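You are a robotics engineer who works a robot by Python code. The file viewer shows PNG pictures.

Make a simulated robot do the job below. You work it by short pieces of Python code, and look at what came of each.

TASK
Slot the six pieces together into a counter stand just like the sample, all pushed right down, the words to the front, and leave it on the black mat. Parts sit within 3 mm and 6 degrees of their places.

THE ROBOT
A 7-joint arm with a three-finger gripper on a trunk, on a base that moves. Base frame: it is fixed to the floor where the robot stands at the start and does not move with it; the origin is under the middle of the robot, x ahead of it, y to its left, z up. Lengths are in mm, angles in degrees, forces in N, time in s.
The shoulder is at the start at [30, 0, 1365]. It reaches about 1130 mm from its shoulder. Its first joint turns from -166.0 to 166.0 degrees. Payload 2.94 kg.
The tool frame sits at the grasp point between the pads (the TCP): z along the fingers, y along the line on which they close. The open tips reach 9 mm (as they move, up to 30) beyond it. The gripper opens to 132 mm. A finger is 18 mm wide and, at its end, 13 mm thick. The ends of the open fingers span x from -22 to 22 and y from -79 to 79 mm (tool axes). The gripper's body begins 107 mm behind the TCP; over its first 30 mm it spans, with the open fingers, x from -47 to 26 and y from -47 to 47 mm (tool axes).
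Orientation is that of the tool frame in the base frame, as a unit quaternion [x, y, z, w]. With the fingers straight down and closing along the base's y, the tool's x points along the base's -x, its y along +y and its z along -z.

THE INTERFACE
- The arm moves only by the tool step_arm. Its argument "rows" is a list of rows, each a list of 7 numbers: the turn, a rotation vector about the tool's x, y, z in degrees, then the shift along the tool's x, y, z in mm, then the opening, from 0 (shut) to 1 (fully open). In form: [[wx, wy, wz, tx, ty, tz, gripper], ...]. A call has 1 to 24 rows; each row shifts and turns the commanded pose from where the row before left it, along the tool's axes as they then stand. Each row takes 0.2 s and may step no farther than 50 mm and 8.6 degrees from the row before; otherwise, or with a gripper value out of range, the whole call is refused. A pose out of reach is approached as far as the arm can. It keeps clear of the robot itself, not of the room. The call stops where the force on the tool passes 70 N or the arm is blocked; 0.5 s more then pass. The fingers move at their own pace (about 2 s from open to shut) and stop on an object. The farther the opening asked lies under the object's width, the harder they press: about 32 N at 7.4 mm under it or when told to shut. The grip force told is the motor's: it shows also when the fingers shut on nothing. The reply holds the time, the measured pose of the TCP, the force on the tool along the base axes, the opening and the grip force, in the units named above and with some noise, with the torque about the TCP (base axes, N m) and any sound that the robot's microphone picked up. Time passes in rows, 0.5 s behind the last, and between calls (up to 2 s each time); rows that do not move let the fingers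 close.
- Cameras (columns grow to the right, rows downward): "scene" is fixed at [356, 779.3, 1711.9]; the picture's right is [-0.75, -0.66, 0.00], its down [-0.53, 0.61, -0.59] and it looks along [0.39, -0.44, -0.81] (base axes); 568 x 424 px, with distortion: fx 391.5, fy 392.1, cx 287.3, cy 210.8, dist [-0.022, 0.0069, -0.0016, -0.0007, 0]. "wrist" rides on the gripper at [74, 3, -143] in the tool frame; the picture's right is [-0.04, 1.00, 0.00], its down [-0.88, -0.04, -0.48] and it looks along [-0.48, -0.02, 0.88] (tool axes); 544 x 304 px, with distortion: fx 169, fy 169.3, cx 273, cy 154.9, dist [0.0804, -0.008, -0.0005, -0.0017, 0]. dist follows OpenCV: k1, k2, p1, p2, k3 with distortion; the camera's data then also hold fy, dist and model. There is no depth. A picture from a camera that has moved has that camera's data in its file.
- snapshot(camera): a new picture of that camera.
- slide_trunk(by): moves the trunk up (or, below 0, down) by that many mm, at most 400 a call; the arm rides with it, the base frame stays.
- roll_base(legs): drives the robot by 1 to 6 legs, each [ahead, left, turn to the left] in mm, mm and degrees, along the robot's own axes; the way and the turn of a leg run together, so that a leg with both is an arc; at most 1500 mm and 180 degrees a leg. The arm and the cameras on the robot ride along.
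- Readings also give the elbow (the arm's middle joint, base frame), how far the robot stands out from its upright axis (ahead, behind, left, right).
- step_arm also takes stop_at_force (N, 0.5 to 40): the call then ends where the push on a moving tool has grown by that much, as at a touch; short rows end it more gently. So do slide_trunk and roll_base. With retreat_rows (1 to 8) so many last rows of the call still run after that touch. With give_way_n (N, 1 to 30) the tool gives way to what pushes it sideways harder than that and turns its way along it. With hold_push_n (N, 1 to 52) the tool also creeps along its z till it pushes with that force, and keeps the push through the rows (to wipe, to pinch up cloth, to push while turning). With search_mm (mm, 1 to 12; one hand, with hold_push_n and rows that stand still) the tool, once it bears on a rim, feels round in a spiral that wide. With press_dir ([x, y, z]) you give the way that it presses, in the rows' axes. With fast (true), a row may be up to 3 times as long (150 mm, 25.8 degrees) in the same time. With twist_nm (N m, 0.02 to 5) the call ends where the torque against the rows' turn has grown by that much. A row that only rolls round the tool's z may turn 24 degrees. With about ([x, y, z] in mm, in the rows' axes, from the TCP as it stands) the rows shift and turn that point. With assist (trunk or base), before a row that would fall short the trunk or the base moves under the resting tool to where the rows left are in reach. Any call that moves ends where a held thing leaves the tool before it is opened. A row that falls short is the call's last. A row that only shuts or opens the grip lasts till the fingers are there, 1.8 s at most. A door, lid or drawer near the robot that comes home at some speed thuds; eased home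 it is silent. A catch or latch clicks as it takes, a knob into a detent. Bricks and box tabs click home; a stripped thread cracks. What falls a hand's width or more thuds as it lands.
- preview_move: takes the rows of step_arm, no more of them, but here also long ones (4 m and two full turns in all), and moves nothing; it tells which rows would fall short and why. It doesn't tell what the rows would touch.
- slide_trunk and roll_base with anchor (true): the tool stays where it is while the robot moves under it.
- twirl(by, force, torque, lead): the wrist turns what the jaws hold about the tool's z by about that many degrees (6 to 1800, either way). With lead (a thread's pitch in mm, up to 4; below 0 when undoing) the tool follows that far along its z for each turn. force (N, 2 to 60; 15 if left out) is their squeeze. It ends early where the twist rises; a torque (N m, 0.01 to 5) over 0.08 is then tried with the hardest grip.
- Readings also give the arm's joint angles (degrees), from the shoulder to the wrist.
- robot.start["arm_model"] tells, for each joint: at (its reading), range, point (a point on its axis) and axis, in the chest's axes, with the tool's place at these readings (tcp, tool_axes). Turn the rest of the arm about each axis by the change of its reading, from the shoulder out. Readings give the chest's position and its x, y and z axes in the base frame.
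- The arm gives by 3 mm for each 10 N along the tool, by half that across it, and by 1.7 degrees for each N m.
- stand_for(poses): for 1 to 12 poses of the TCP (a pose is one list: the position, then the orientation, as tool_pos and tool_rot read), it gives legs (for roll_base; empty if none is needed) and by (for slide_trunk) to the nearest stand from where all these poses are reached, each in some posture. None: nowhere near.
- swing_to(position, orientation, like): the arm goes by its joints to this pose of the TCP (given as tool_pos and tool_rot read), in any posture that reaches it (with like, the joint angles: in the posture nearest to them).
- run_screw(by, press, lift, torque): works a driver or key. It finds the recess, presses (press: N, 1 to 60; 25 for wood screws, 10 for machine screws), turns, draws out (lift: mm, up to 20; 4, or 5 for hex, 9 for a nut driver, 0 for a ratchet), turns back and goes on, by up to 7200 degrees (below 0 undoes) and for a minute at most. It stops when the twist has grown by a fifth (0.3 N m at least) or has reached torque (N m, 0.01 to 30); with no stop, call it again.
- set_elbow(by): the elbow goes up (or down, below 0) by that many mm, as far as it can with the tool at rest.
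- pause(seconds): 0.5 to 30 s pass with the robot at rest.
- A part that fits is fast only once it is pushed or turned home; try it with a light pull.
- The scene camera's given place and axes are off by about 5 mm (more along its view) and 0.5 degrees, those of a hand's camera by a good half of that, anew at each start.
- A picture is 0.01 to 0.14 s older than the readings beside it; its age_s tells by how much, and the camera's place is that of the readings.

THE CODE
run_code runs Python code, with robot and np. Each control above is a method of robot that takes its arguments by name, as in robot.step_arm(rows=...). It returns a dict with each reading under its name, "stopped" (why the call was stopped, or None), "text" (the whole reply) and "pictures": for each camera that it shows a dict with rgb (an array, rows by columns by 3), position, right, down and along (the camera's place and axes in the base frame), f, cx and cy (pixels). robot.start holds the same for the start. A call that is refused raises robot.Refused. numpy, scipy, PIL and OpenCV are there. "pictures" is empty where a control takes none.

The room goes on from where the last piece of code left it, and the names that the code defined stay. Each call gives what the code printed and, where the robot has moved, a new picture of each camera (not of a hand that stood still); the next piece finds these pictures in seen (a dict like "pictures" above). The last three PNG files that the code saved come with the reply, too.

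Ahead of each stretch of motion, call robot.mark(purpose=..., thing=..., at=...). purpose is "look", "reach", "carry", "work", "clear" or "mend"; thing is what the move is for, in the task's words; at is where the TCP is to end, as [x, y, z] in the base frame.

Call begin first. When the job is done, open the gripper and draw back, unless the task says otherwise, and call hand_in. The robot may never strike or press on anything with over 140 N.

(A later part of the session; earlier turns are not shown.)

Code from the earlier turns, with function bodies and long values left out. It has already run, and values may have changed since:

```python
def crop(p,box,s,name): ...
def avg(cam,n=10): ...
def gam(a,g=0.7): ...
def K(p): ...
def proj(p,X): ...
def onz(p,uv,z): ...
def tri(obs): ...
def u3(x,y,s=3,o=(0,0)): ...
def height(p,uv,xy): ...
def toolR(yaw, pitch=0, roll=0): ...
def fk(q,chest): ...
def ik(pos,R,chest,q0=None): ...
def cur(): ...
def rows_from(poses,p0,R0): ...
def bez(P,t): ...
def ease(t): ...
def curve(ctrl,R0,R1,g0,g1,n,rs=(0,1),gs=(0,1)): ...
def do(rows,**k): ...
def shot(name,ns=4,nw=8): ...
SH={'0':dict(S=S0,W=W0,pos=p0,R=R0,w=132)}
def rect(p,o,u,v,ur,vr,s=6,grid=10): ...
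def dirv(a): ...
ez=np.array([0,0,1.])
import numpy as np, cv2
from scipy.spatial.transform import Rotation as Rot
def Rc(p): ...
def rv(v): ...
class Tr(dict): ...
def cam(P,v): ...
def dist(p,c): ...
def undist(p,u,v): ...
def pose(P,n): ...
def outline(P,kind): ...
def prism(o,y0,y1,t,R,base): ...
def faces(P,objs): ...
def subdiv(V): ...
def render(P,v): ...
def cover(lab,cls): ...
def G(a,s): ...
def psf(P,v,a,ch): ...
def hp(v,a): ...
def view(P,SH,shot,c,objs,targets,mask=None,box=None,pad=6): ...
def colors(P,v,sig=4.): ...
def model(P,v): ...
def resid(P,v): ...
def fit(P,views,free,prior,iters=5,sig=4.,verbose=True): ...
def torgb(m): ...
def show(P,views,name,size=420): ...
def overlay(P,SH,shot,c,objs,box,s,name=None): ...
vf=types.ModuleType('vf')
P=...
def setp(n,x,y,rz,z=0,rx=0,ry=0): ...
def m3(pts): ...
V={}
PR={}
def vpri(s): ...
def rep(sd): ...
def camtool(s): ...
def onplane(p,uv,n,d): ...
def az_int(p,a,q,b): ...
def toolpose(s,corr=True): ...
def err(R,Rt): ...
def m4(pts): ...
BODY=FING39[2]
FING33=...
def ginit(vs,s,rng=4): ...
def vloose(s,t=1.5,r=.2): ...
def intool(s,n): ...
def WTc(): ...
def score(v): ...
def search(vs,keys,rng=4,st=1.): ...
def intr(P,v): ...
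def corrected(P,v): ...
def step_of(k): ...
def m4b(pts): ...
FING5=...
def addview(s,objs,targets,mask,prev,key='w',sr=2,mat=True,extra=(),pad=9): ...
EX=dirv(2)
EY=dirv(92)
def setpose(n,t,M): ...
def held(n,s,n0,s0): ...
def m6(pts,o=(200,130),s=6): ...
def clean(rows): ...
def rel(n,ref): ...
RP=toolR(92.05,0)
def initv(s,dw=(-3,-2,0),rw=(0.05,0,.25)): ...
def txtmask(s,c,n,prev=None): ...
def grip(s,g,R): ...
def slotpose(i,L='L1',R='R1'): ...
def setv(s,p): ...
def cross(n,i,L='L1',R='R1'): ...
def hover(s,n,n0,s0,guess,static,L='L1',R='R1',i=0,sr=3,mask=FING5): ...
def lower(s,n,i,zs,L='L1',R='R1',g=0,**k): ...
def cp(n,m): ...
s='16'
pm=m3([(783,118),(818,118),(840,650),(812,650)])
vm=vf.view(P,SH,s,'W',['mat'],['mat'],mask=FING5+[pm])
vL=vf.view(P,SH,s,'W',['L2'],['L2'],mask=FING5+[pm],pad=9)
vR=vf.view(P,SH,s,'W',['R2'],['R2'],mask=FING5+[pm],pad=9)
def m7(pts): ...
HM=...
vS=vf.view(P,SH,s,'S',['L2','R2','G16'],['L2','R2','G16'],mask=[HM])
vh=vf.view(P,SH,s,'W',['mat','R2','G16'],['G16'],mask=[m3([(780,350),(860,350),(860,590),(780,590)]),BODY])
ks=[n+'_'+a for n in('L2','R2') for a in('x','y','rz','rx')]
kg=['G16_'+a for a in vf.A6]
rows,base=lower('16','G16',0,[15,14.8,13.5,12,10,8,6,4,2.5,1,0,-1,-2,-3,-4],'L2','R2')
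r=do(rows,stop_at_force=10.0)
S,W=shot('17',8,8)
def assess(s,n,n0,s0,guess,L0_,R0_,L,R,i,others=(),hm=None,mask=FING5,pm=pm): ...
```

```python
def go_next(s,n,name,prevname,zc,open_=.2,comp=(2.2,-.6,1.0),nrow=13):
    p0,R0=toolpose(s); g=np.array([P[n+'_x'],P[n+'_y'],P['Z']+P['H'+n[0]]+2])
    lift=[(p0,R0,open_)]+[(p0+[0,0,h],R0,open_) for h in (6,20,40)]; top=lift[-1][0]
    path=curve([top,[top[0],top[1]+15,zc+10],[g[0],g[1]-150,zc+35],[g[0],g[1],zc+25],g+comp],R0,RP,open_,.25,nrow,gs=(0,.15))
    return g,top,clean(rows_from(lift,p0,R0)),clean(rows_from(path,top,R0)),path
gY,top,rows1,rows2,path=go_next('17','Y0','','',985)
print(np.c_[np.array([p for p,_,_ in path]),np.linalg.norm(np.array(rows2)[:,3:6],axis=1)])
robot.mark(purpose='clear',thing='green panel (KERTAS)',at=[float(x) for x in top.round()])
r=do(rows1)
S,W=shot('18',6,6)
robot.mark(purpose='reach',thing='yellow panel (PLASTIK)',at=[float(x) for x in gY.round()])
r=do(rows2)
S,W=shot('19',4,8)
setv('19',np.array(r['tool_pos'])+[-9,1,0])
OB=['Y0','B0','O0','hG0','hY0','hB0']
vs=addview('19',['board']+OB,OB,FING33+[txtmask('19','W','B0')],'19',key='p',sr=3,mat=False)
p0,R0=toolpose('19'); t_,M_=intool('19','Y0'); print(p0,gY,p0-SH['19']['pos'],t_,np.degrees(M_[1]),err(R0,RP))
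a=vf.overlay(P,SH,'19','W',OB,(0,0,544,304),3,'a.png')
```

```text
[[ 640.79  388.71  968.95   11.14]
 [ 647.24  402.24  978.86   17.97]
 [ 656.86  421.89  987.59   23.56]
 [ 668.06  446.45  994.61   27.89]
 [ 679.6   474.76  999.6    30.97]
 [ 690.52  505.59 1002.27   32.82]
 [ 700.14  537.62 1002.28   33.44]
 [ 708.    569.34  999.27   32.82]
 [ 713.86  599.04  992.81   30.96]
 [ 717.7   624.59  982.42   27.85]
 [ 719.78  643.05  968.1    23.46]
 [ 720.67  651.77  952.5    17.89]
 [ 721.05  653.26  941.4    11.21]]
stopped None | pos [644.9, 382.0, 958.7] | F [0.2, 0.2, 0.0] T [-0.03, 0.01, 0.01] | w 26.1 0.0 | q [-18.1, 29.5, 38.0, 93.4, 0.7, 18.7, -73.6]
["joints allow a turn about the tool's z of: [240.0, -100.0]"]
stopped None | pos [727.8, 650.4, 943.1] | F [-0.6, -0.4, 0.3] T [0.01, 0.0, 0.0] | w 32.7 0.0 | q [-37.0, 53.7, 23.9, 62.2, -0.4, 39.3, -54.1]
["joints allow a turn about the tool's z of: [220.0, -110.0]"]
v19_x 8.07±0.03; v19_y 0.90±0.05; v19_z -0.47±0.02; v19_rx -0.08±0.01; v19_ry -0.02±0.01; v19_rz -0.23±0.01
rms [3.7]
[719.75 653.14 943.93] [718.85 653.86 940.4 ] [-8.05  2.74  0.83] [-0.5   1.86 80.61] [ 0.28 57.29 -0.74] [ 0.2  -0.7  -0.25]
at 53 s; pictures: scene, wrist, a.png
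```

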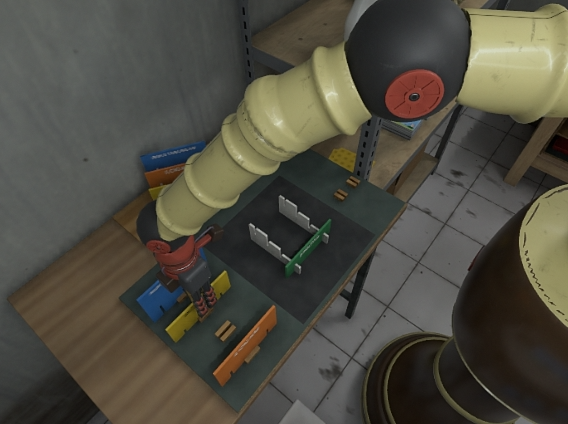

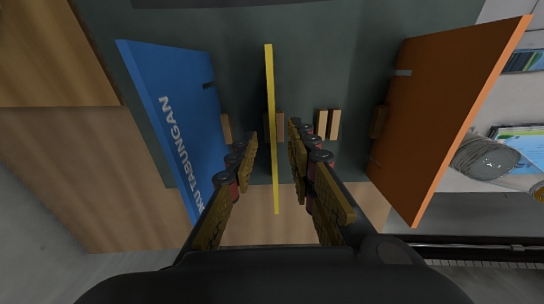

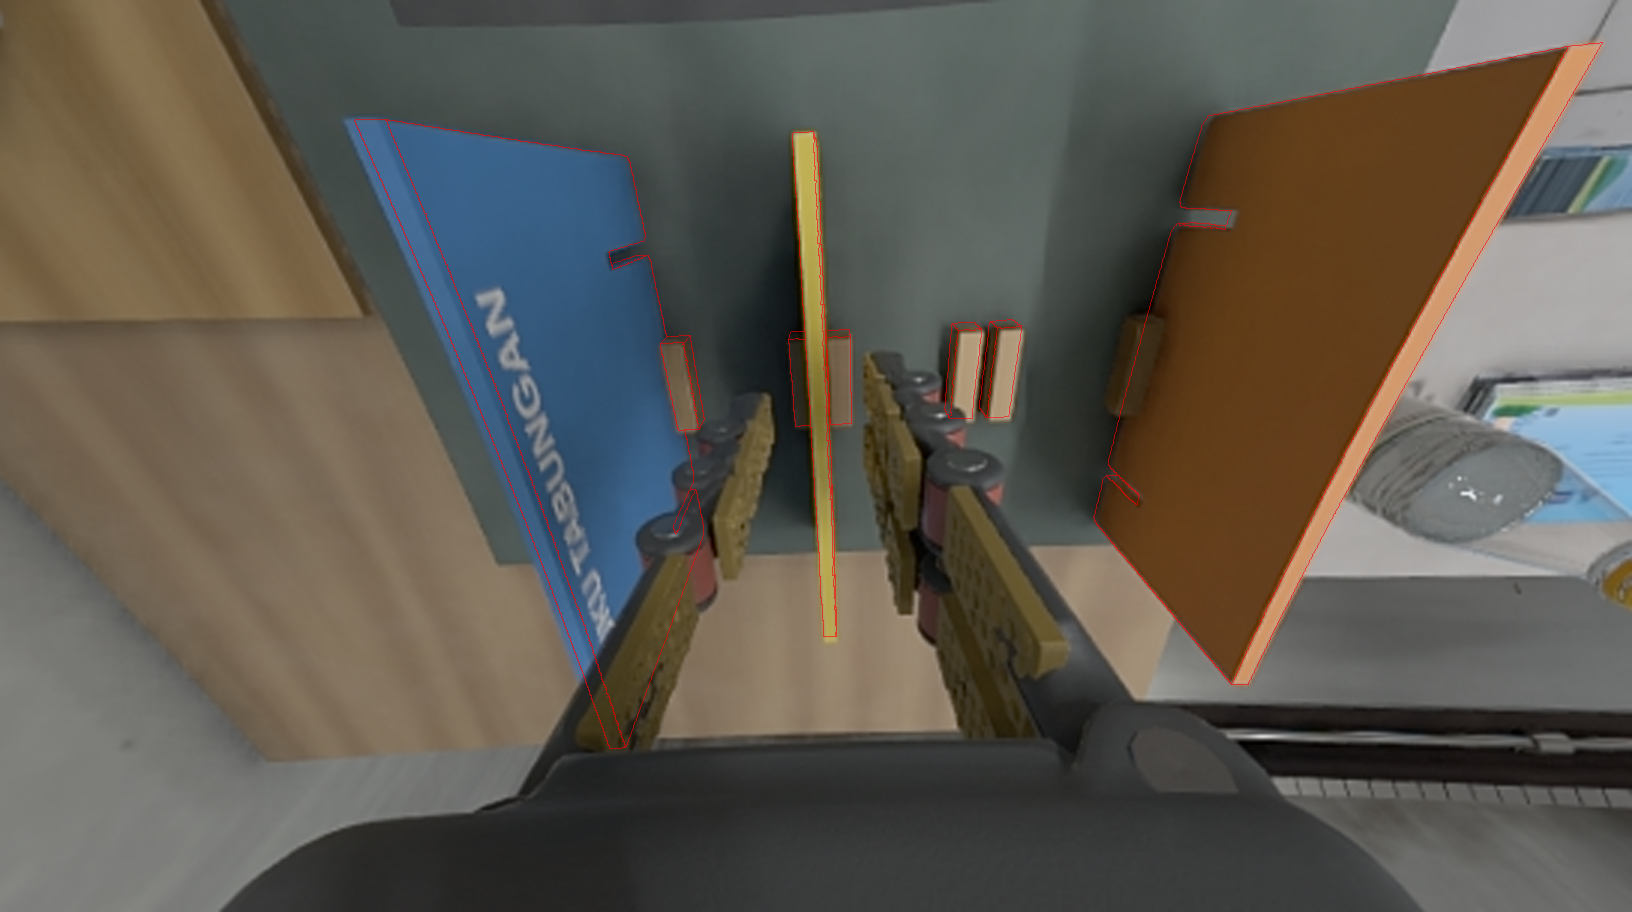

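```python
def wsearch(s,vs,axis,rng,st=1.):
    x0=np.array([P['v'+s+'_'+a] for a in 'xyz']); dz=Rc(SH[s]['W'])@np.array(axis,float); best=[]
    for d in np.arange(-rng,rng+.01,st):
        for a,x in zip('xyz',x0+d*dz): P['v'+s+'_'+a]=float(x)
        best.append((sum(score(v) for v in vs),d))
    for a,x in zip('xyz',x0+max(best)[1]*dz): P['v'+s+'_'+a]=float(x)
def locate(s,guess,objs,mask,bg=('board','mat'),mat=True,rng=3):
    setv(s,guess); v=V['W'+s+'_p']=vf.view(P,SH,s,'W',list(bg)+objs,objs,mask=mask,pad=12); vs=[v]
    for ax,rg in((EX,rng),(EY,rng),(ez,rng),(EX,1),(EY,1)): wsearch(s,vs,ax,rg)
    if mat: vs.append(vf.view(P,SH,s,'W',['mat'],['mat'],mask=mask))
    vf.fit(P,vs,vloose(s,15,.4),PR,iters=5,sig=25,verbose=False); vf.fit(P,vs,vloose(s,15,.4),PR,iters=3,sig=12,verbose=False)
    p,R=toolpose(s); print(s,'rms',round(float(v['rms']),2),'tool',p,'fit-read',p-SH[s]['pos'],err(R,SH[s]['R']),'vs RP',err(R,RP)); return vs
vs=locate('19',SH['19']['pos']+[-8,2,-1],OB,FING33+[txtmask('19','W','B0')])
t_,M_=intool('19','Y0'); print(t_,np.degrees(M_[1]))
a=vf.overlay(P,SH,'19','W',OB,(0,0,544,304),3,'a.png')
c,yw,_=slotpose(0,'L3','R3'); setp('G3',c[0],c[1],yw,z=.2)
vS=vf.view(P,SH,'19','S',['L3','R3','G3'],['L3','R3','G3'],mask=[txtmask('19','S','G3')])
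v18=locate('18',SH['18']['pos']+[-5.5,.5,0],['L3','R3','G3'],FING33)
rep(vf.fit(P,[vS]+v18,[m+'_'+a for m in('L3','R3','G3') for a in('x','y','rz')]+['G3_z','G3_ry','G3_rx']+vloose('18',15,.4),PR,iters=5,sig=12,verbose=False))
print([slotpose(j,'L3','R3') for j in (0,3)])
```

```text
19 rms 3.7 tool [719.8  653.12 941.46] fit-read [-8.    2.72 -1.64] [-0.1  -0.04  0.19] vs RP [ 0.15 -0.77 -0.24]
[-0.6   1.99 78.13] [ 0.27 57.29 -0.81]
18 rms 3.41 tool [638.01 381.9  957.94] fit-read [-6.89 -0.1  -0.76] [0.06 0.1  0.42] vs RP [ 0.3   0.02 -0.42]
L3_x 696.66±0.05; L3_y 439.40±0.03; L3_rz 1.87±0.03; R3_x 699.83±0.05; R3_y 329.23±0.03; R3_rz 1.65±0.02; G3_x 638.22±0.08; G3_y 382.58±0.13; G3_rz 91.71±0.03; G3_z 0.01±0.22; G3_ry -0.23±0.13; G3_rx 0.16±0.08; v18_x 6.04±0.07; v18_y -0.86±0.06; v18_z 0.95±0.05; v18_rx 0.05±0.01; v18_ry 0.11±0.01; v18_rz -0.30±0.01
[(array([638.13, 382.46, 863.51]), np.float64(91.64740778598639), np.float64(109.97449615705052)), (array([758.37, 386.17, 863.51]), np.float64(91.64789892330762), np.float64(110.43929056142439))]
at 53 s; pictures: a.png
```

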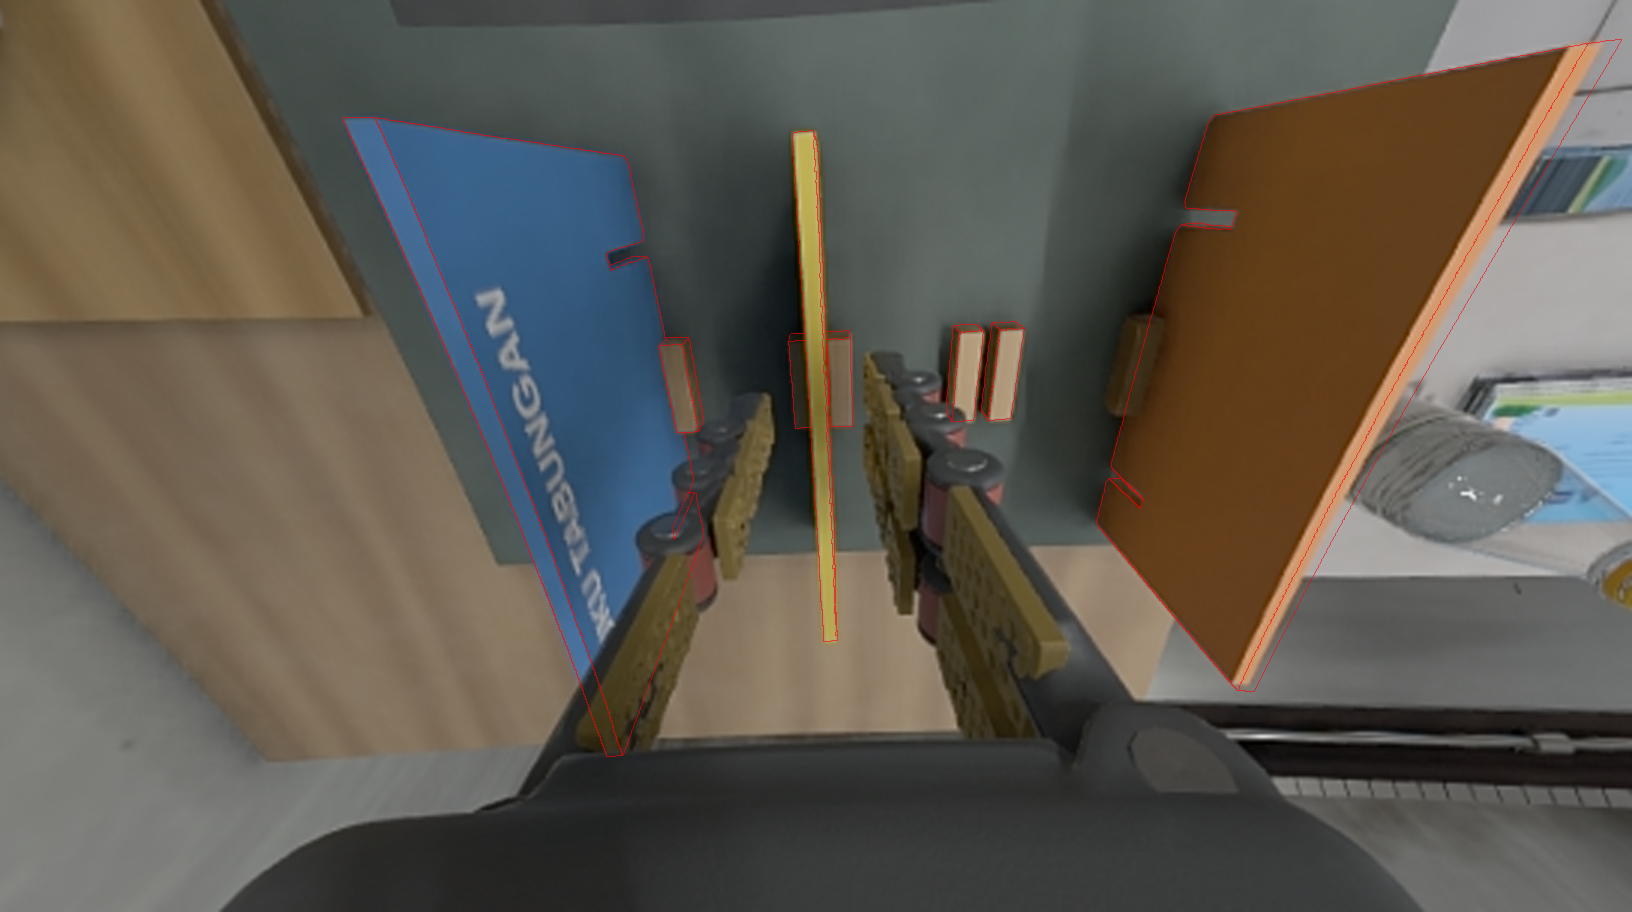

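```python
P['HO']=95.
rep(vf.fit(P,[V['W19_p'],V['W13_p'],V['W6_p'],V['S_O'],V['S_B'],V['S_Y'],V['S_G']],['HO','HB','HY','dO','ps','pL']+[m+'0_'+a for m in 'OBY' for a in('x','y','rz')]+vloose('19',15,.4)+vloose('13',15,.4),PR,iters=7,sig=15,verbose=False))
print([round(float(V[k]['rms']),2) for k in('W19_p','W13_p')]); t_,M_=intool('19','Y0'); print(t_,np.degrees(M_[1]))
gY=np.array([P['Y0_x'],P['Y0_y'],P['Z']+P['HY']+2])
r=grip('19',gY,RP)
S,W=shot('20',2,6)
vs=locate('20',gY+[0,0,.5],OB,FING5+[txtmask('19','W','B0')],mat=False,rng=2)
p0,R0=toolpose('20'); t_,M_=intool('20','Y0'); print(t_,np.degrees(M_[1]))
assert 3<r['grip_width']<6.5 and abs(t_[1])<1.5
c,yw,sp=slotpose(1,'L3','R3'); print(c,yw,sp)
Rt=toolR(yw); tgt=c+[0,0,50+5]-Rt.apply([t_[0],0,t_[2]])
up=[(p0+[0,0,h],R0,0) for h in (3,10,22)]
path=up+curve([up[-1][0],p0+[0,0,95],tgt+[0,130,30],tgt+[0,10,32],tgt+[-2.2,.6,0]],R0,Rt,0,0,12)
print(np.array([p for p,_,_ in path])-[0,0,t_[2]+P['Z']])
```

```text
HO 95.61±0.03; HB 118.40±0.04; HY 75.07±0.02; dO 28.51±0.85; ps 110.39±0.07; pL 170.25±0.03; O0_x 578.82±0.02; O0_y 648.81±0.03; O0_rz 92.09±0.01; B0_x 789.01±0.04; B0_y 656.29±0.04; B0_rz 92.12±0.03; Y0_x 718.88±0.02; Y0_y 653.78±0.03; Y0_rz 92.06±0.01; v19_x 8.20±0.03; v19_y -0.20±0.04; v19_z 1.33±0.03; v19_rx -0.09±0.01; v19_ry -0.08±0.01; v19_rz -0.32±0.01; v13_x 8.58±0.03; v13_y 0.45±0.04; v13_z 1.47±0.03; v13_rx 0.08±0.01; v13_ry -0.06±0.01; v13_rz -0.25±0.01
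[2.45, 1.94]
[-0.53  2.01 78.51] [ 0.22 57.29 -0.84]
stopped None | pos [725.8, 651.9, 940.8] | F [0.6, -0.1, 0.3] T [0.0, 0.02, 0.0] | w 4.6 30.4 | q [-37.1, 54.5, 23.5, 61.4, -0.1, 40.4, -54.3]
['mean force: [-0.14, 0.04, -0.1]', "joints allow a turn about the tool's z of: [220.0, -110.0]"]
20 rms 2.27 tool [718.82 654.6  939.1 ] fit-read [-6.98  2.7  -1.7 ] [ 0.04 -0.03  0.3 ] vs RP [-0.21  0.21 -0.12]
[ 0.55 -0.33 75.79] [ 0.14 57.3   0.18]
[678.21 383.7  863.51] 91.64757195905223 110.12942762427477
[[718.82 654.6    3.  ]
 [718.82 654.6   10.  ]
 [718.82 654.6   22.  ]
 [718.39 653.07  33.77]
 [715.88 643.71  50.36]
 [710.88 623.47  64.55]
 [704.7  595.85  73.91]
 [698.36 564.11  79.39]
 [692.42 530.4   82.  ]
 [687.25 496.46  82.37]
 [683.07 463.92  80.85]
 [679.98 434.41  77.52]
 [677.93 409.71  72.19]
 [676.71 392.1   64.35]
 [675.99 384.85  55.2 ]]
at 55 s; pictures: scene, wrist
```

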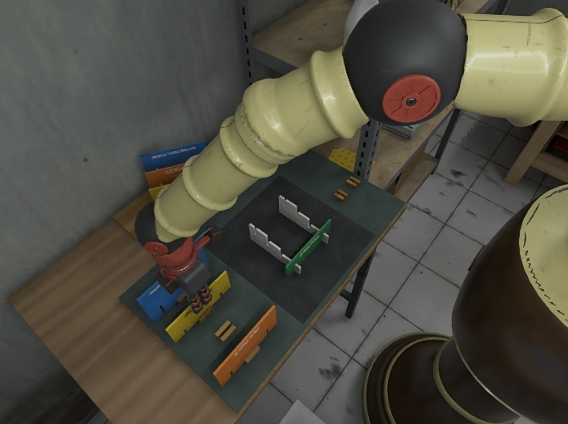

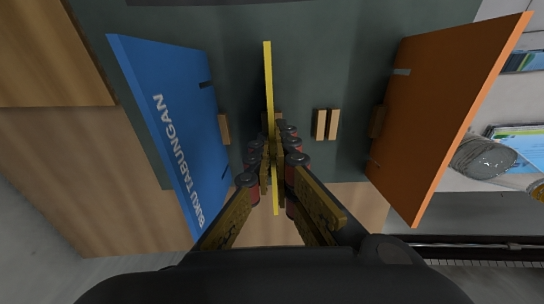

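```python
robot.mark(purpose='carry',thing='yellow panel (PLASTIK)',at=[float(x) for x in tgt.round()])
r=do(rows_from(path,p0,R0))
S,W=shot('21',6,8)
PM=m3([(780,110),(822,110),(844,655),(808,655)])
def inhand(s,n,n0,s0,guess,static,i,rng=3):
    vs=locate(s,guess,static,FING5+[PM],rng=rng); held(n,s,n0,s0)
    print('by grasp',cross(n,i,static[0],static[1]).round(2).tolist())
    vh=vf.view(P,SH,s,'W',['mat']+static+[n],[n],mask=[m3([(780,350),(860,350),(860,590),(780,590)]),BODY])
    ks=[n+'_'+a for a in vf.A6]
    for k in ks: PR[k]=(P[k],.1 if '_r' in k else .3)
    vf.fit(P,[vh],ks,PR,iters=4,sig=12,verbose=False); print('by picture',cross(n,i,static[0],static[1]).round(2).tolist(),[round(P[k],2) for k in ks],round(float(vh['rms']),2))
    vf.overlay(P,SH,s,'W',['mat']+static+[n],(80,10,480,250),4,'a.png'); crop(gam(SH[s]['S']['f32']),(210,140,370,300),6,'b.png')
    return vs
vs=inhand('21','Y21','Y0','20',tgt,['L3','R3','G3'],1)
```

```text
stopped None | pos [681.7, 384.6, 995.2] | F [0.6, -0.4, -0.8] T [0.02, 0.02, 0.01] | w 4.6 30.8 | q [-17.3, 28.9, 35.5, 89.7, -0.2, 25.9, -74.0]
["joints allow a turn about the tool's z of: [240.0, -90.0]"]
21 rms 4.04 tool [676.1  385.15 993.15] fit-read [-5.6   0.55 -2.05] [0.11 0.   0.45] vs RP [-0.14  0.24  0.02]
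by grasp [[-2.6, 0.91, 53.92], [-1.52, 0.71, 53.79]]
by picture [[-2.65, 0.97, 54.34], [-1.64, 0.76, 54.07]] [676.04, 384.47, 54.41, 0.05, -0.14, 92.17] 3.14
at 58 s; pictures: scene, wrist, a.png, b.png
```

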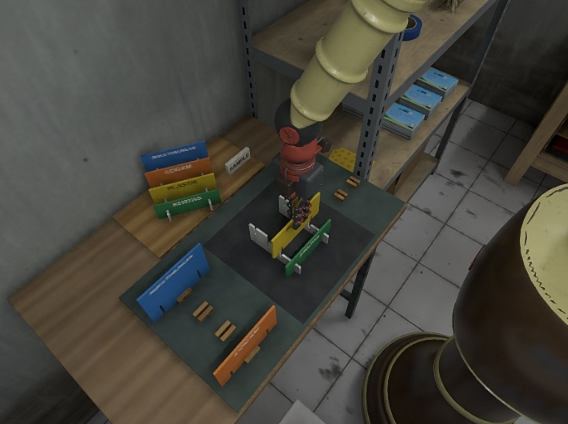

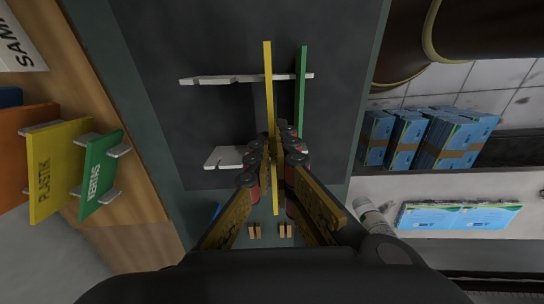

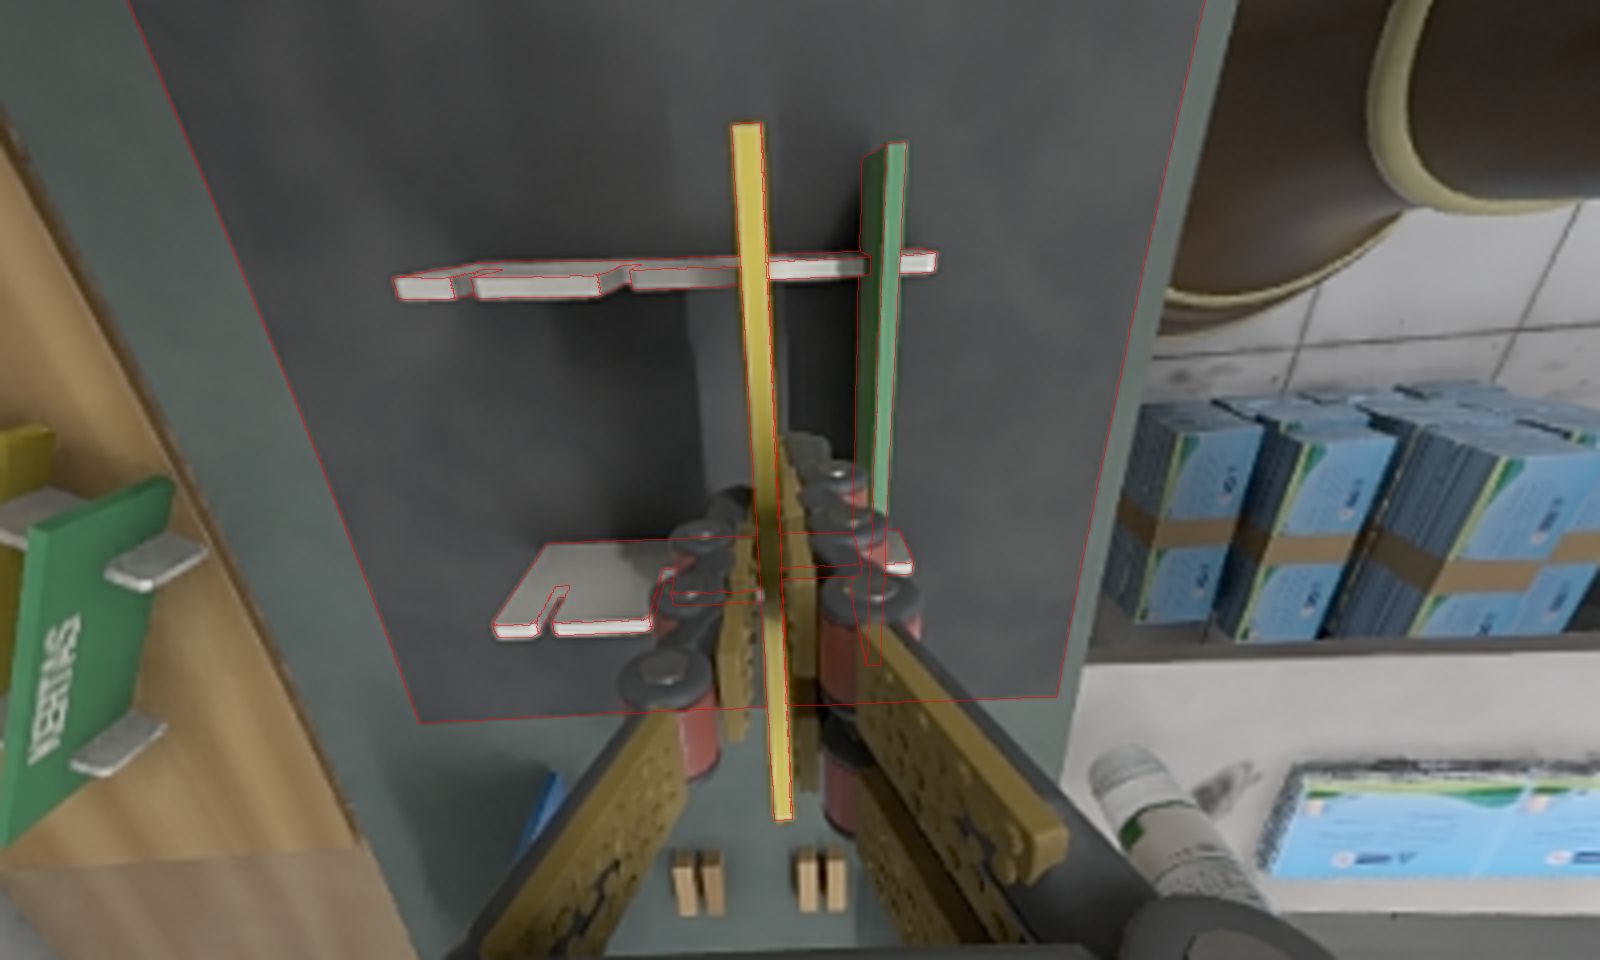

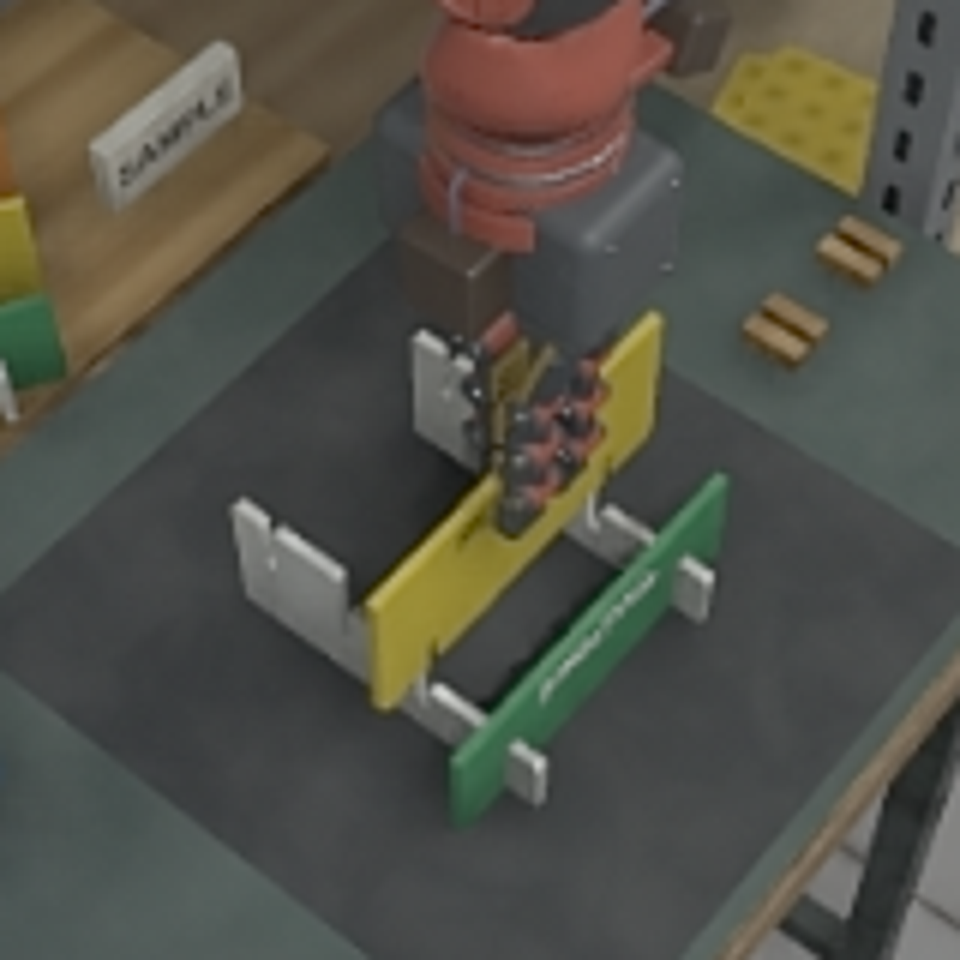

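```python
rows,base=lower('21','Y21',1,[52,48,43,38,33,28,24,21],'L3','R3')
robot.mark(purpose='work',thing='yellow panel (PLASTIK)',at=[float(x) for x in base.round()])
r=do(rows,stop_at_force=5.0)
S,W=shot('22',4,8)
vs=inhand('22','Y22','Y21','21',np.array(r['tool_pos'])+[-5.6,.3,-1],['L3','R3','G3'],1)
```

```text
corr [ 2.11 -0.6 ] [-0.13 -0.05 -0.52] seat z 938.9467967431207
stopped stopped in row 7: the force on the tool changed by as much as was asked; the commanded pose now lies on the row's line, as far along as the tool got | pos [686.3, 383.0, 973.4] | F [0.1, -0.6, 0.3] T [-0.02, -0.02, -0.04] | w 4.6 30.6 | q [-17.0, 31.4, 36.0, 87.9, 0.0, 24.2, -74.0]
["joints allow a turn about the tool's z of: [240.0, -90.0]", "stopped in row 7: the force on the tool changed by as much as was asked; the commanded pose now lies on the row's line, as far along as the tool got"]
22 rms 3.33 tool [680.23 384.12 971.77] fit-read [-6.07  1.12 -1.63] [ 0.25 -0.22  0.24] vs RP [ 0.33 -0.3  -0.67]
by grasp [[2.85, 0.39, 33.39], [2.52, 0.18, 32.25]]
by picture [[2.82, 0.43, 33.42], [2.49, 0.22, 32.39]] [680.85, 384.09, 33.11, -0.45, -0.53, 91.47] 2.78
at 60 s; pictures: scene, wrist, a.png, b.png
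```

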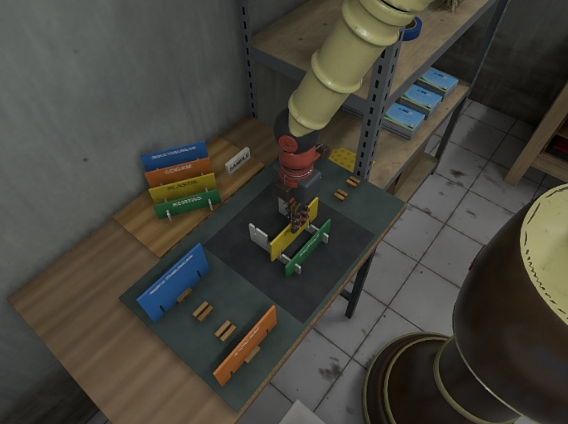

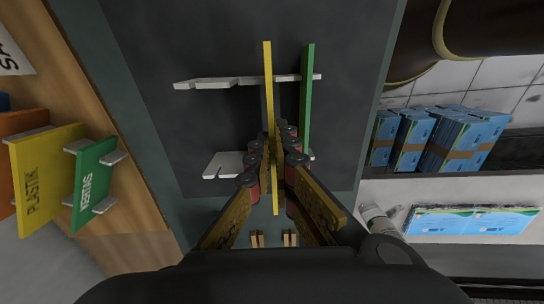

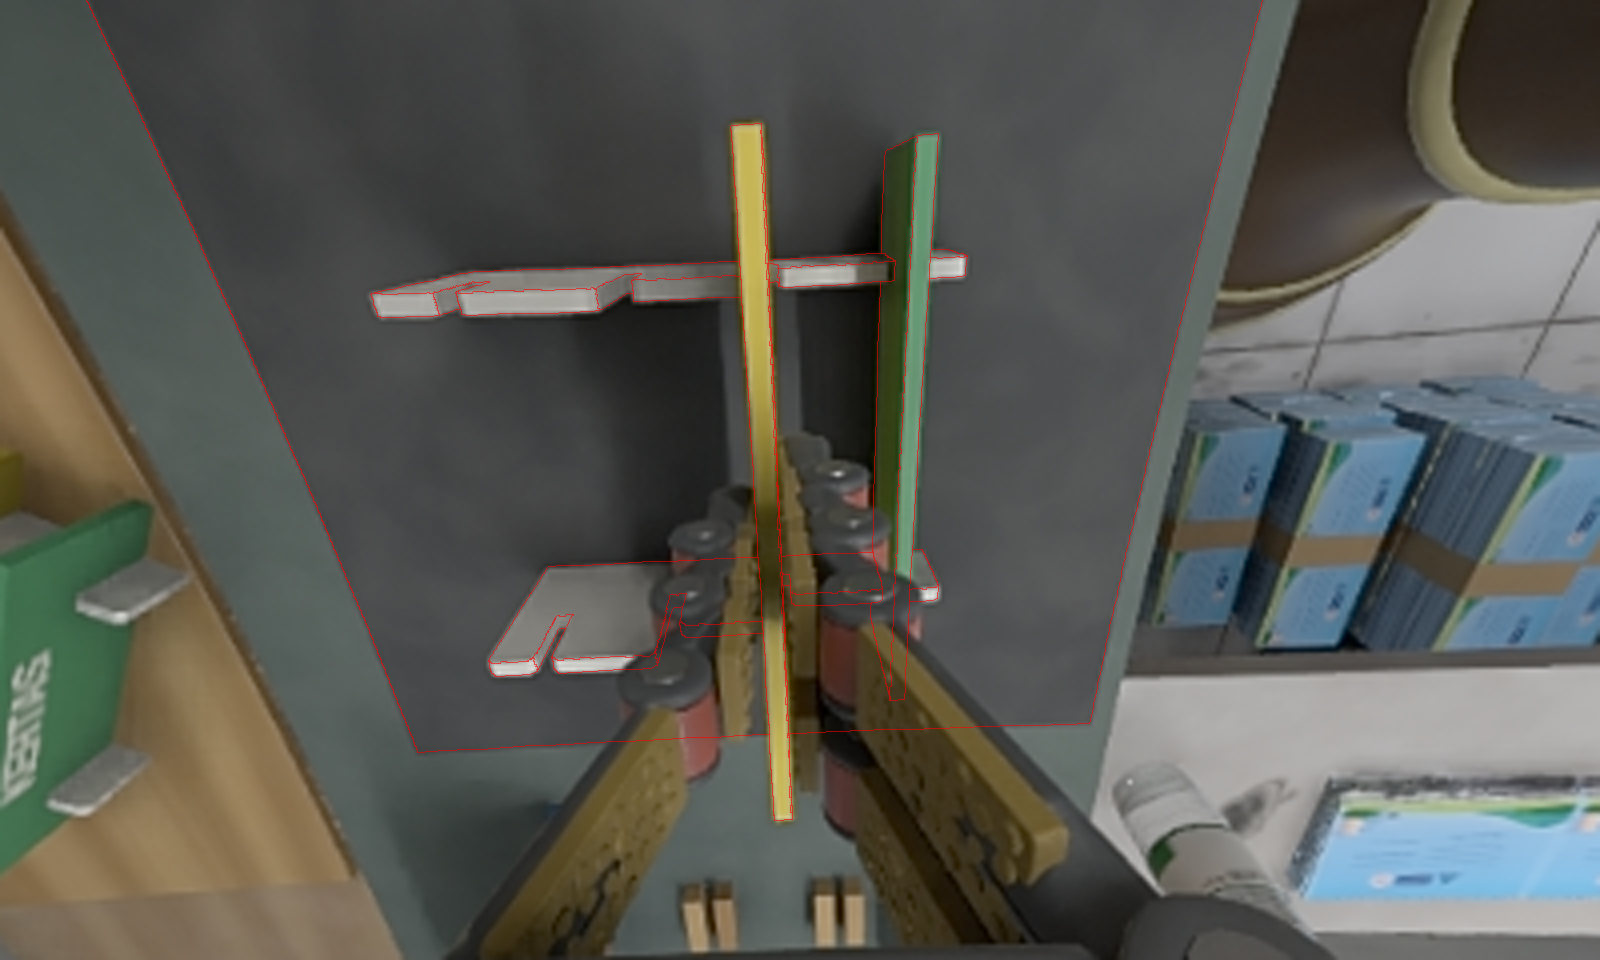

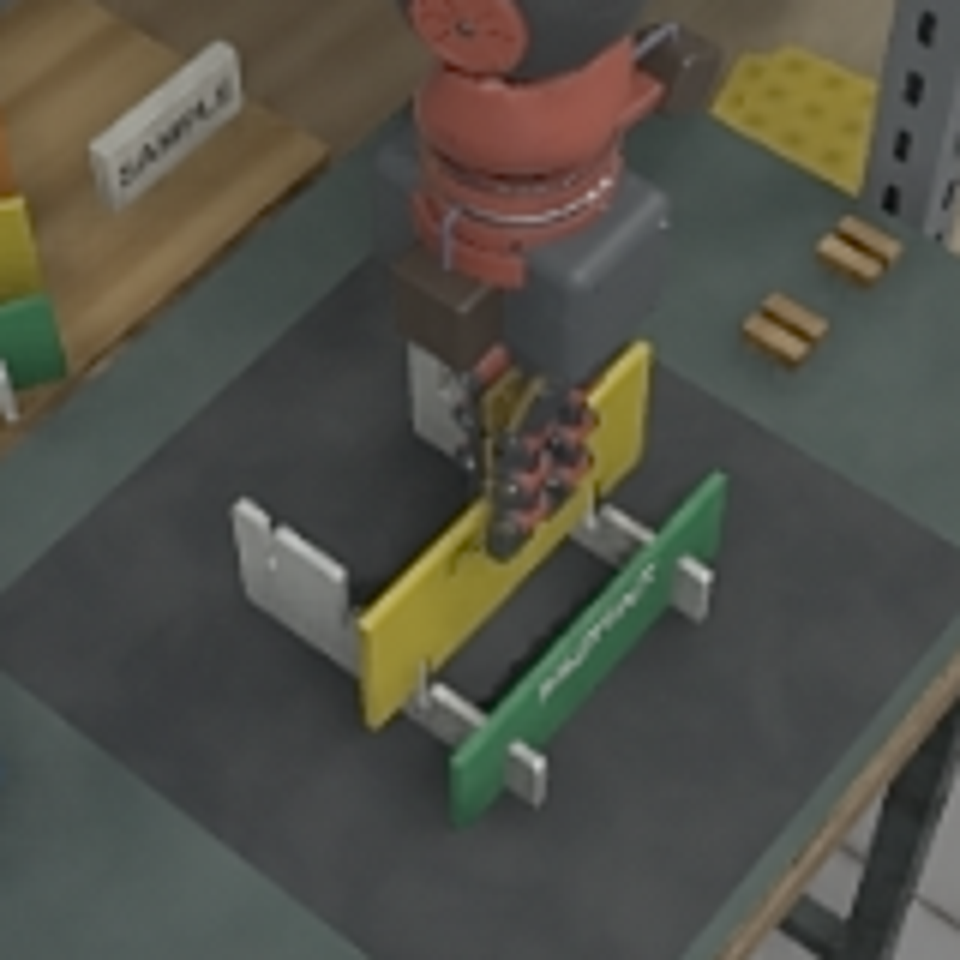

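```python
p0,R0=toolpose('22'); R1=Rot.from_rotvec([-.28,.2,.08],degrees=True)*R0; z0=P['Y22_z']-.2
prof=[(-1.5,33.2),(-2.7,33),(-2.7,31),(-2.5,28),(-1.6,25),(-.9,22),(-.7,19),(-.7,16.5),(-.7,14),(-.7,11),(-.7,8),(-.7,5),(-.7,2.5),(-.7,.5),(-.7,-1),(-.7,-2.5),(-.7,-4),(-.7,-5)]
path=[(p0+dx*EX-.1*EY+[0,0,z-z0],R1,0) for dx,z in prof]
r=do(clean(rows_from(path,p0,R0)),stop_at_force=12.0)
S,W=shot('23',4,8)
def reassess(s,n,n0,s0,old,new,i,off=(-5.8,.6,-1.2)):
    for a,b in zip(new,old): cp(a,b)
    setv(s,SH[s]['pos']+off); v=vf.view(P,SH,s,'W',['mat']+new,new,mask=FING5+[PM],pad=12); vm=vf.view(P,SH,s,'W',['mat'],['mat'],mask=FING5+[PM])
    for ax,rg in((EX,4),(EY,3),(ez,3),(EX,1)): wsearch(s,[v],ax,rg)
    vf.fit(P,[v],vloose(s,15,.2),PR,iters=5,sig=25,verbose=False)
    vf.fit(P,[v,vm],vloose(s,15,.4)+[m+'_'+a for m in new for a in('x','y','rz')],PR,iters=6,sig=15,verbose=False)
    held(n,s,n0,s0); p,R=toolpose(s)
    print('rms',round(float(v['rms']),2),'tool',p,p-SH[s]['pos'],err(R,RP)); print('by grasp',cross(n,i,new[0],new[1]).round(2).tolist())
    print([(m,[round(P[m+'_'+a],2) for a in('x','y','rz')]) for m in new])
    vf.overlay(P,SH,s,'W',['mat']+new+[n],(80,10,480,250),4,'a.png'); crop(gam(SH[s]['S']['f32']),(210,140,370,300),6,'b.png')
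reassess('23','Y23','Y22','22',['L3','R3','G3'],['L4','R4','G4'],1)
```

```text
stopped None | pos [684.6, 383.4, 939.1] | F [-2.5, 1.2, 12.1] T [0.01, 0.22, -0.03] | w 4.6 30.4 | q [-17.0, 35.3, 36.8, 85.4, -0.1, 22.7, -74.0]
["joints allow a turn about the tool's z of: [240.0, -100.0]"]
rms 3.07 tool [679.03 384.67 938.11] [-5.57  1.27 -0.99] [-0.08  0.14 -0.44]
by grasp [[0.42, 0.64, -0.62], [0.75, 0.26, -0.88]]
[('L4', [697.06, 439.16, 1.53]), ('R4', [700.02, 329.21, 1.61]), ('G4', [638.77, 382.49, 91.58])]
at 64 s; pictures: scene, wrist, a.png, b.png
```

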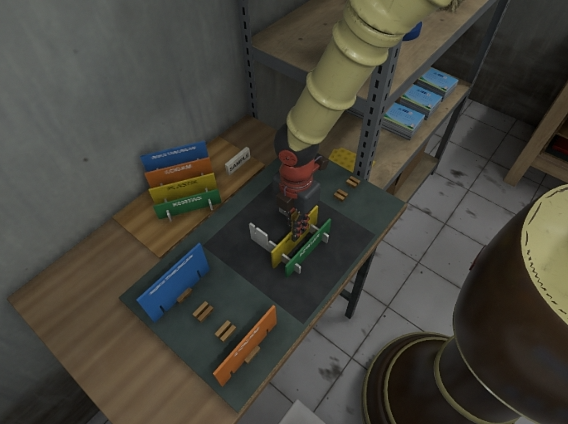

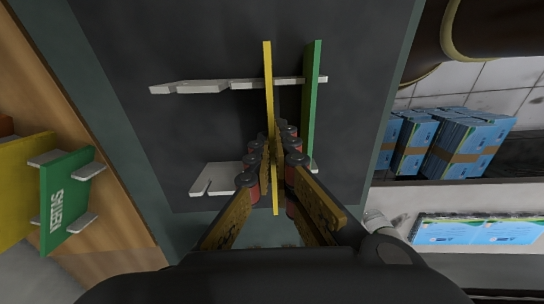

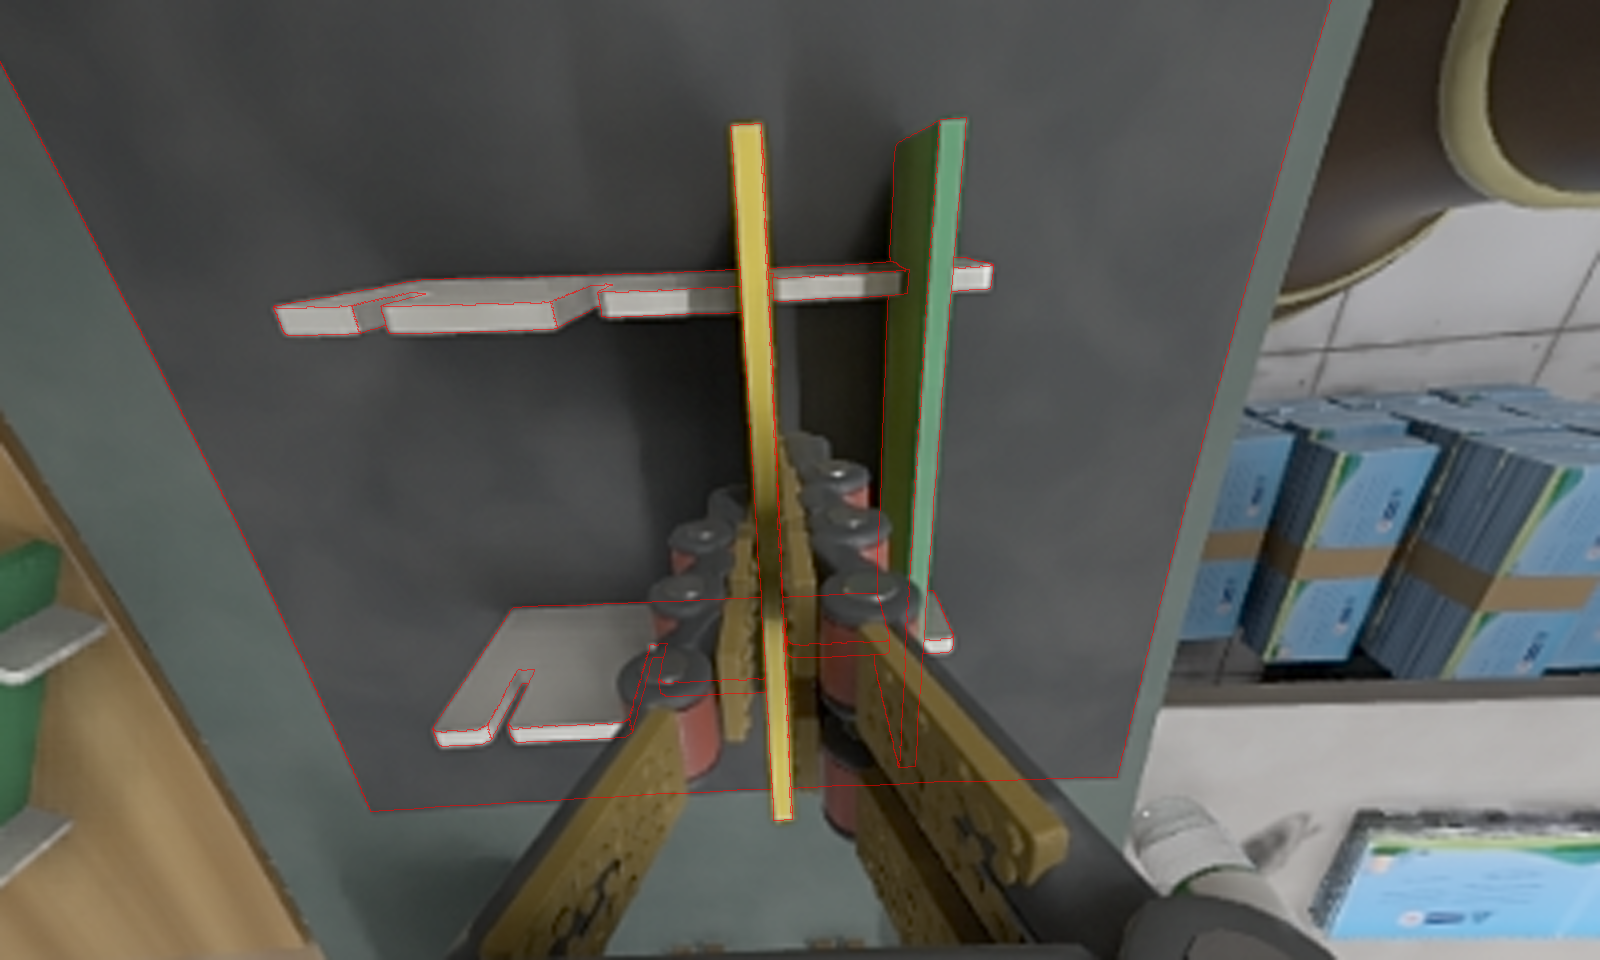

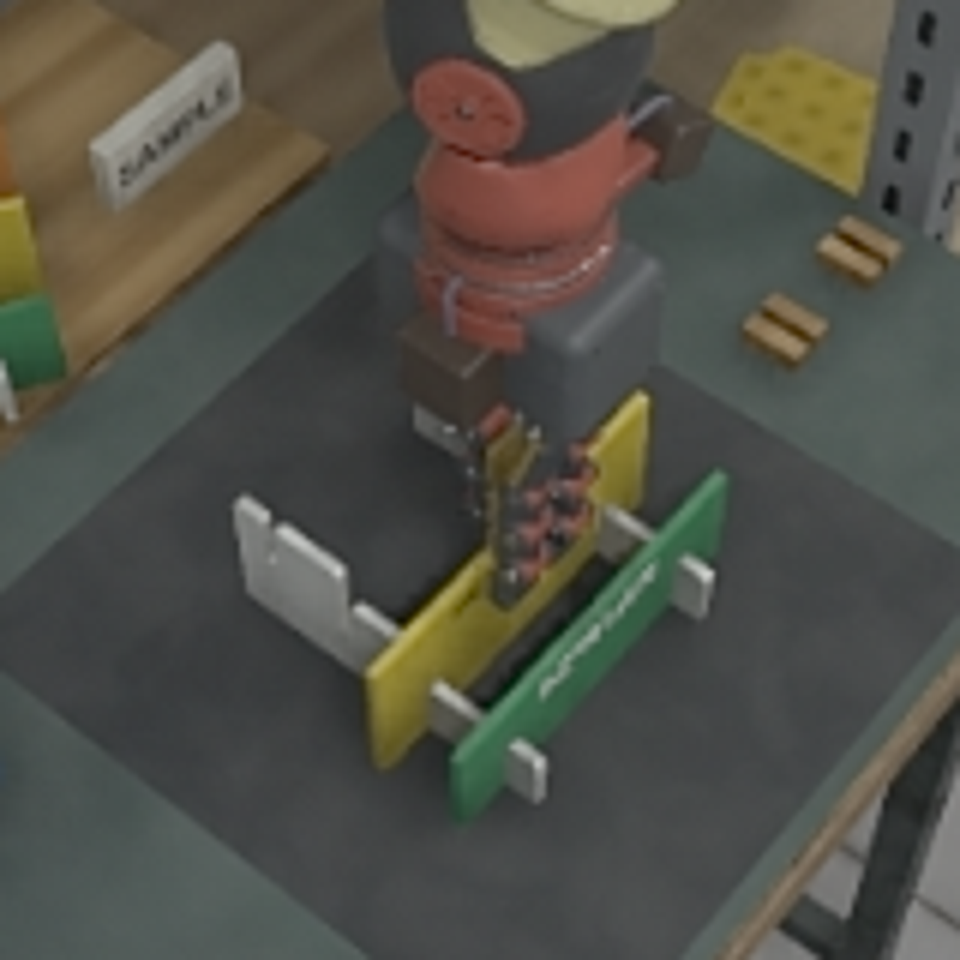

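```python
def go_next(s,n,zc,sink,comp,nrow=13):
    p0,R0=toolpose(s); pc=p0-[0,0,sink]; g=np.array([P[n+'_x'],P[n+'_y'],P['Z']+P['H'+n[0]]+2])
    lift=[(p0-[0,0,.7],R0,0),(p0-[0,0,.7],R0,.2)]+[(p0+[0,0,h],R0,.2) for h in (6,20,42)]; top=lift[-1][0]
    path=curve([top,[top[0],top[1]+15,zc+10],[g[0],g[1]-170,zc+35],[g[0],g[1],zc+25],g+comp],R0,RP,.2,.25,nrow,gs=(0,.05))
    return g,top,clean(rows_from(lift,pc,R0)),clean(rows_from(path,top,R0)),path
gO,top,rows1,rows2,path=go_next('23','O0',1005,4,(1.5,0,1.5))
print(np.c_[np.array([p for p,_,_ in path]),np.linalg.norm(np.array(rows2)[:,3:6],axis=1)],robot.preview_move(rows=rows1+rows2)['text'])
robot.mark(purpose='clear',thing='yellow panel (PLASTIK)',at=[float(x) for x in top.round()])
r=do(rows1)
S,W=shot('24',2,6)
robot.mark(purpose='reach',thing='orange panel (LOGAM)',at=[float(x) for x in gO.round()])
r=do(rows2)
S,W=shot('25',4,8)
OB=['O0','B0','hG0','hY0','hB0','hO0']
setv('25',SH['25']['pos']+[-8,1.5,-1])
vs=locate('25',SH['25']['pos']+[-8,1.5,-1],OB,FING33+[txtmask('25','W','B0')],mat=False)
t_,M_=intool('25','O0'); print(t_,np.degrees(M_[1]),gO)
a=vf.overlay(P,SH,'25','W',OB,(0,0,544,304),3,'a.png')
c,yw,_=slotpose(1,'L4','R4'); setp('Y4',c[0],c[1],yw,z=.1)
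ST4=['L4','R4','G4','Y4']
v24=locate('24',SH['24']['pos']+[-5.8,.6,-1.2],ST4,FING33)
rep(vf.fit(P,v24,[m+'_'+a for m in ST4 for a in('x','y','rz')]+vloose('24',15,.4),PR,iters=5,sig=12,verbose=False))
print([slotpose(j,'L4','R4') for j in (2,3)])
```

```text
[[ 676.52  390.53  989.26   11.15]
 [ 667.98  402.66  999.44   17.99]
 [ 655.35  420.49 1008.32   23.59]
 [ 640.86  443.31 1015.32   27.92]
 [ 626.23  470.23 1020.14   31.01]
 [ 612.71  500.09 1022.5    32.86]
 [ 601.17  531.51 1022.15   33.48]
 [ 592.11  562.92 1018.84   32.86]
 [ 585.71  592.54 1012.29   31.  ]
 [ 581.89  618.26 1002.2    27.89]
 [ 580.28  637.36  988.57   23.51]
 [ 580.11  646.99  973.48   17.91]
 [ 580.32  648.81  962.42   11.21]] every row is in reach
stopped None | pos [685.1, 382.7, 982.5] | F [-0.4, 0.2, -0.2] T [0.0, 0.0, 0.01] | w 26.2 0.0 | q [-16.9, 30.5, 35.8, 88.3, -0.3, 25.4, -73.8]
["joints allow a turn about the tool's z of: [240.0, -90.0]"]
stopped None | pos [589.8, 648.7, 962.5] | F [-0.5, 0.2, 0.1] T [-0.02, 0.01, -0.02] | w 32.5 0.1 | q [-44.7, 38.1, 33.0, 79.2, -0.6, 29.7, -46.3]
["joints allow a turn about the tool's z of: [210.0, -120.0]"]
25 rms 2.21 tool [580.93 648.32 961.75] fit-read [-8.87 -0.38 -0.75] [-0.08 -0.13  0.4 ] vs RP [-0.57  0.02 -0.03]
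[-1.53  2.03 98.43] [ 0.07 57.3   0.04] [578.82 648.81 960.92]
24 rms 4.29 tool [678.28 383.29 980.5 ] fit-read [-6.82  0.59 -2.  ] [ 0.23 -0.47  0.38] vs RP [-0.1  -0.15 -0.54]
L4_x 696.96±0.13; L4_y 438.85±0.10; L4_rz 1.73±0.06; R4_x 699.81±0.09; R4_y 328.96±0.07; R4_rz 1.76±0.03; G4_x 638.45±0.10; G4_y 382.40±0.12; G4_rz 91.70±0.06; Y4_x 678.42±0.08; Y4_y 383.72±0.09; Y4_rz 91.66±0.02; v24_x 8.71±0.10; v24_y 0.15±0.08; v24_z 3.09±0.07; v24_rx 0.06±0.02; v24_ry -0.15±0.01; v24_rz -0.45±0.01
[(array([718.43, 384.51, 863.51]), np.float64(91.48520236023118), np.float64(109.91808891221797)), (array([758.51, 385.73, 863.51]), np.float64(91.48516448951736), np.float64(109.90198903197256))]
at 69 s; pictures: scene, wrist, a.png
```

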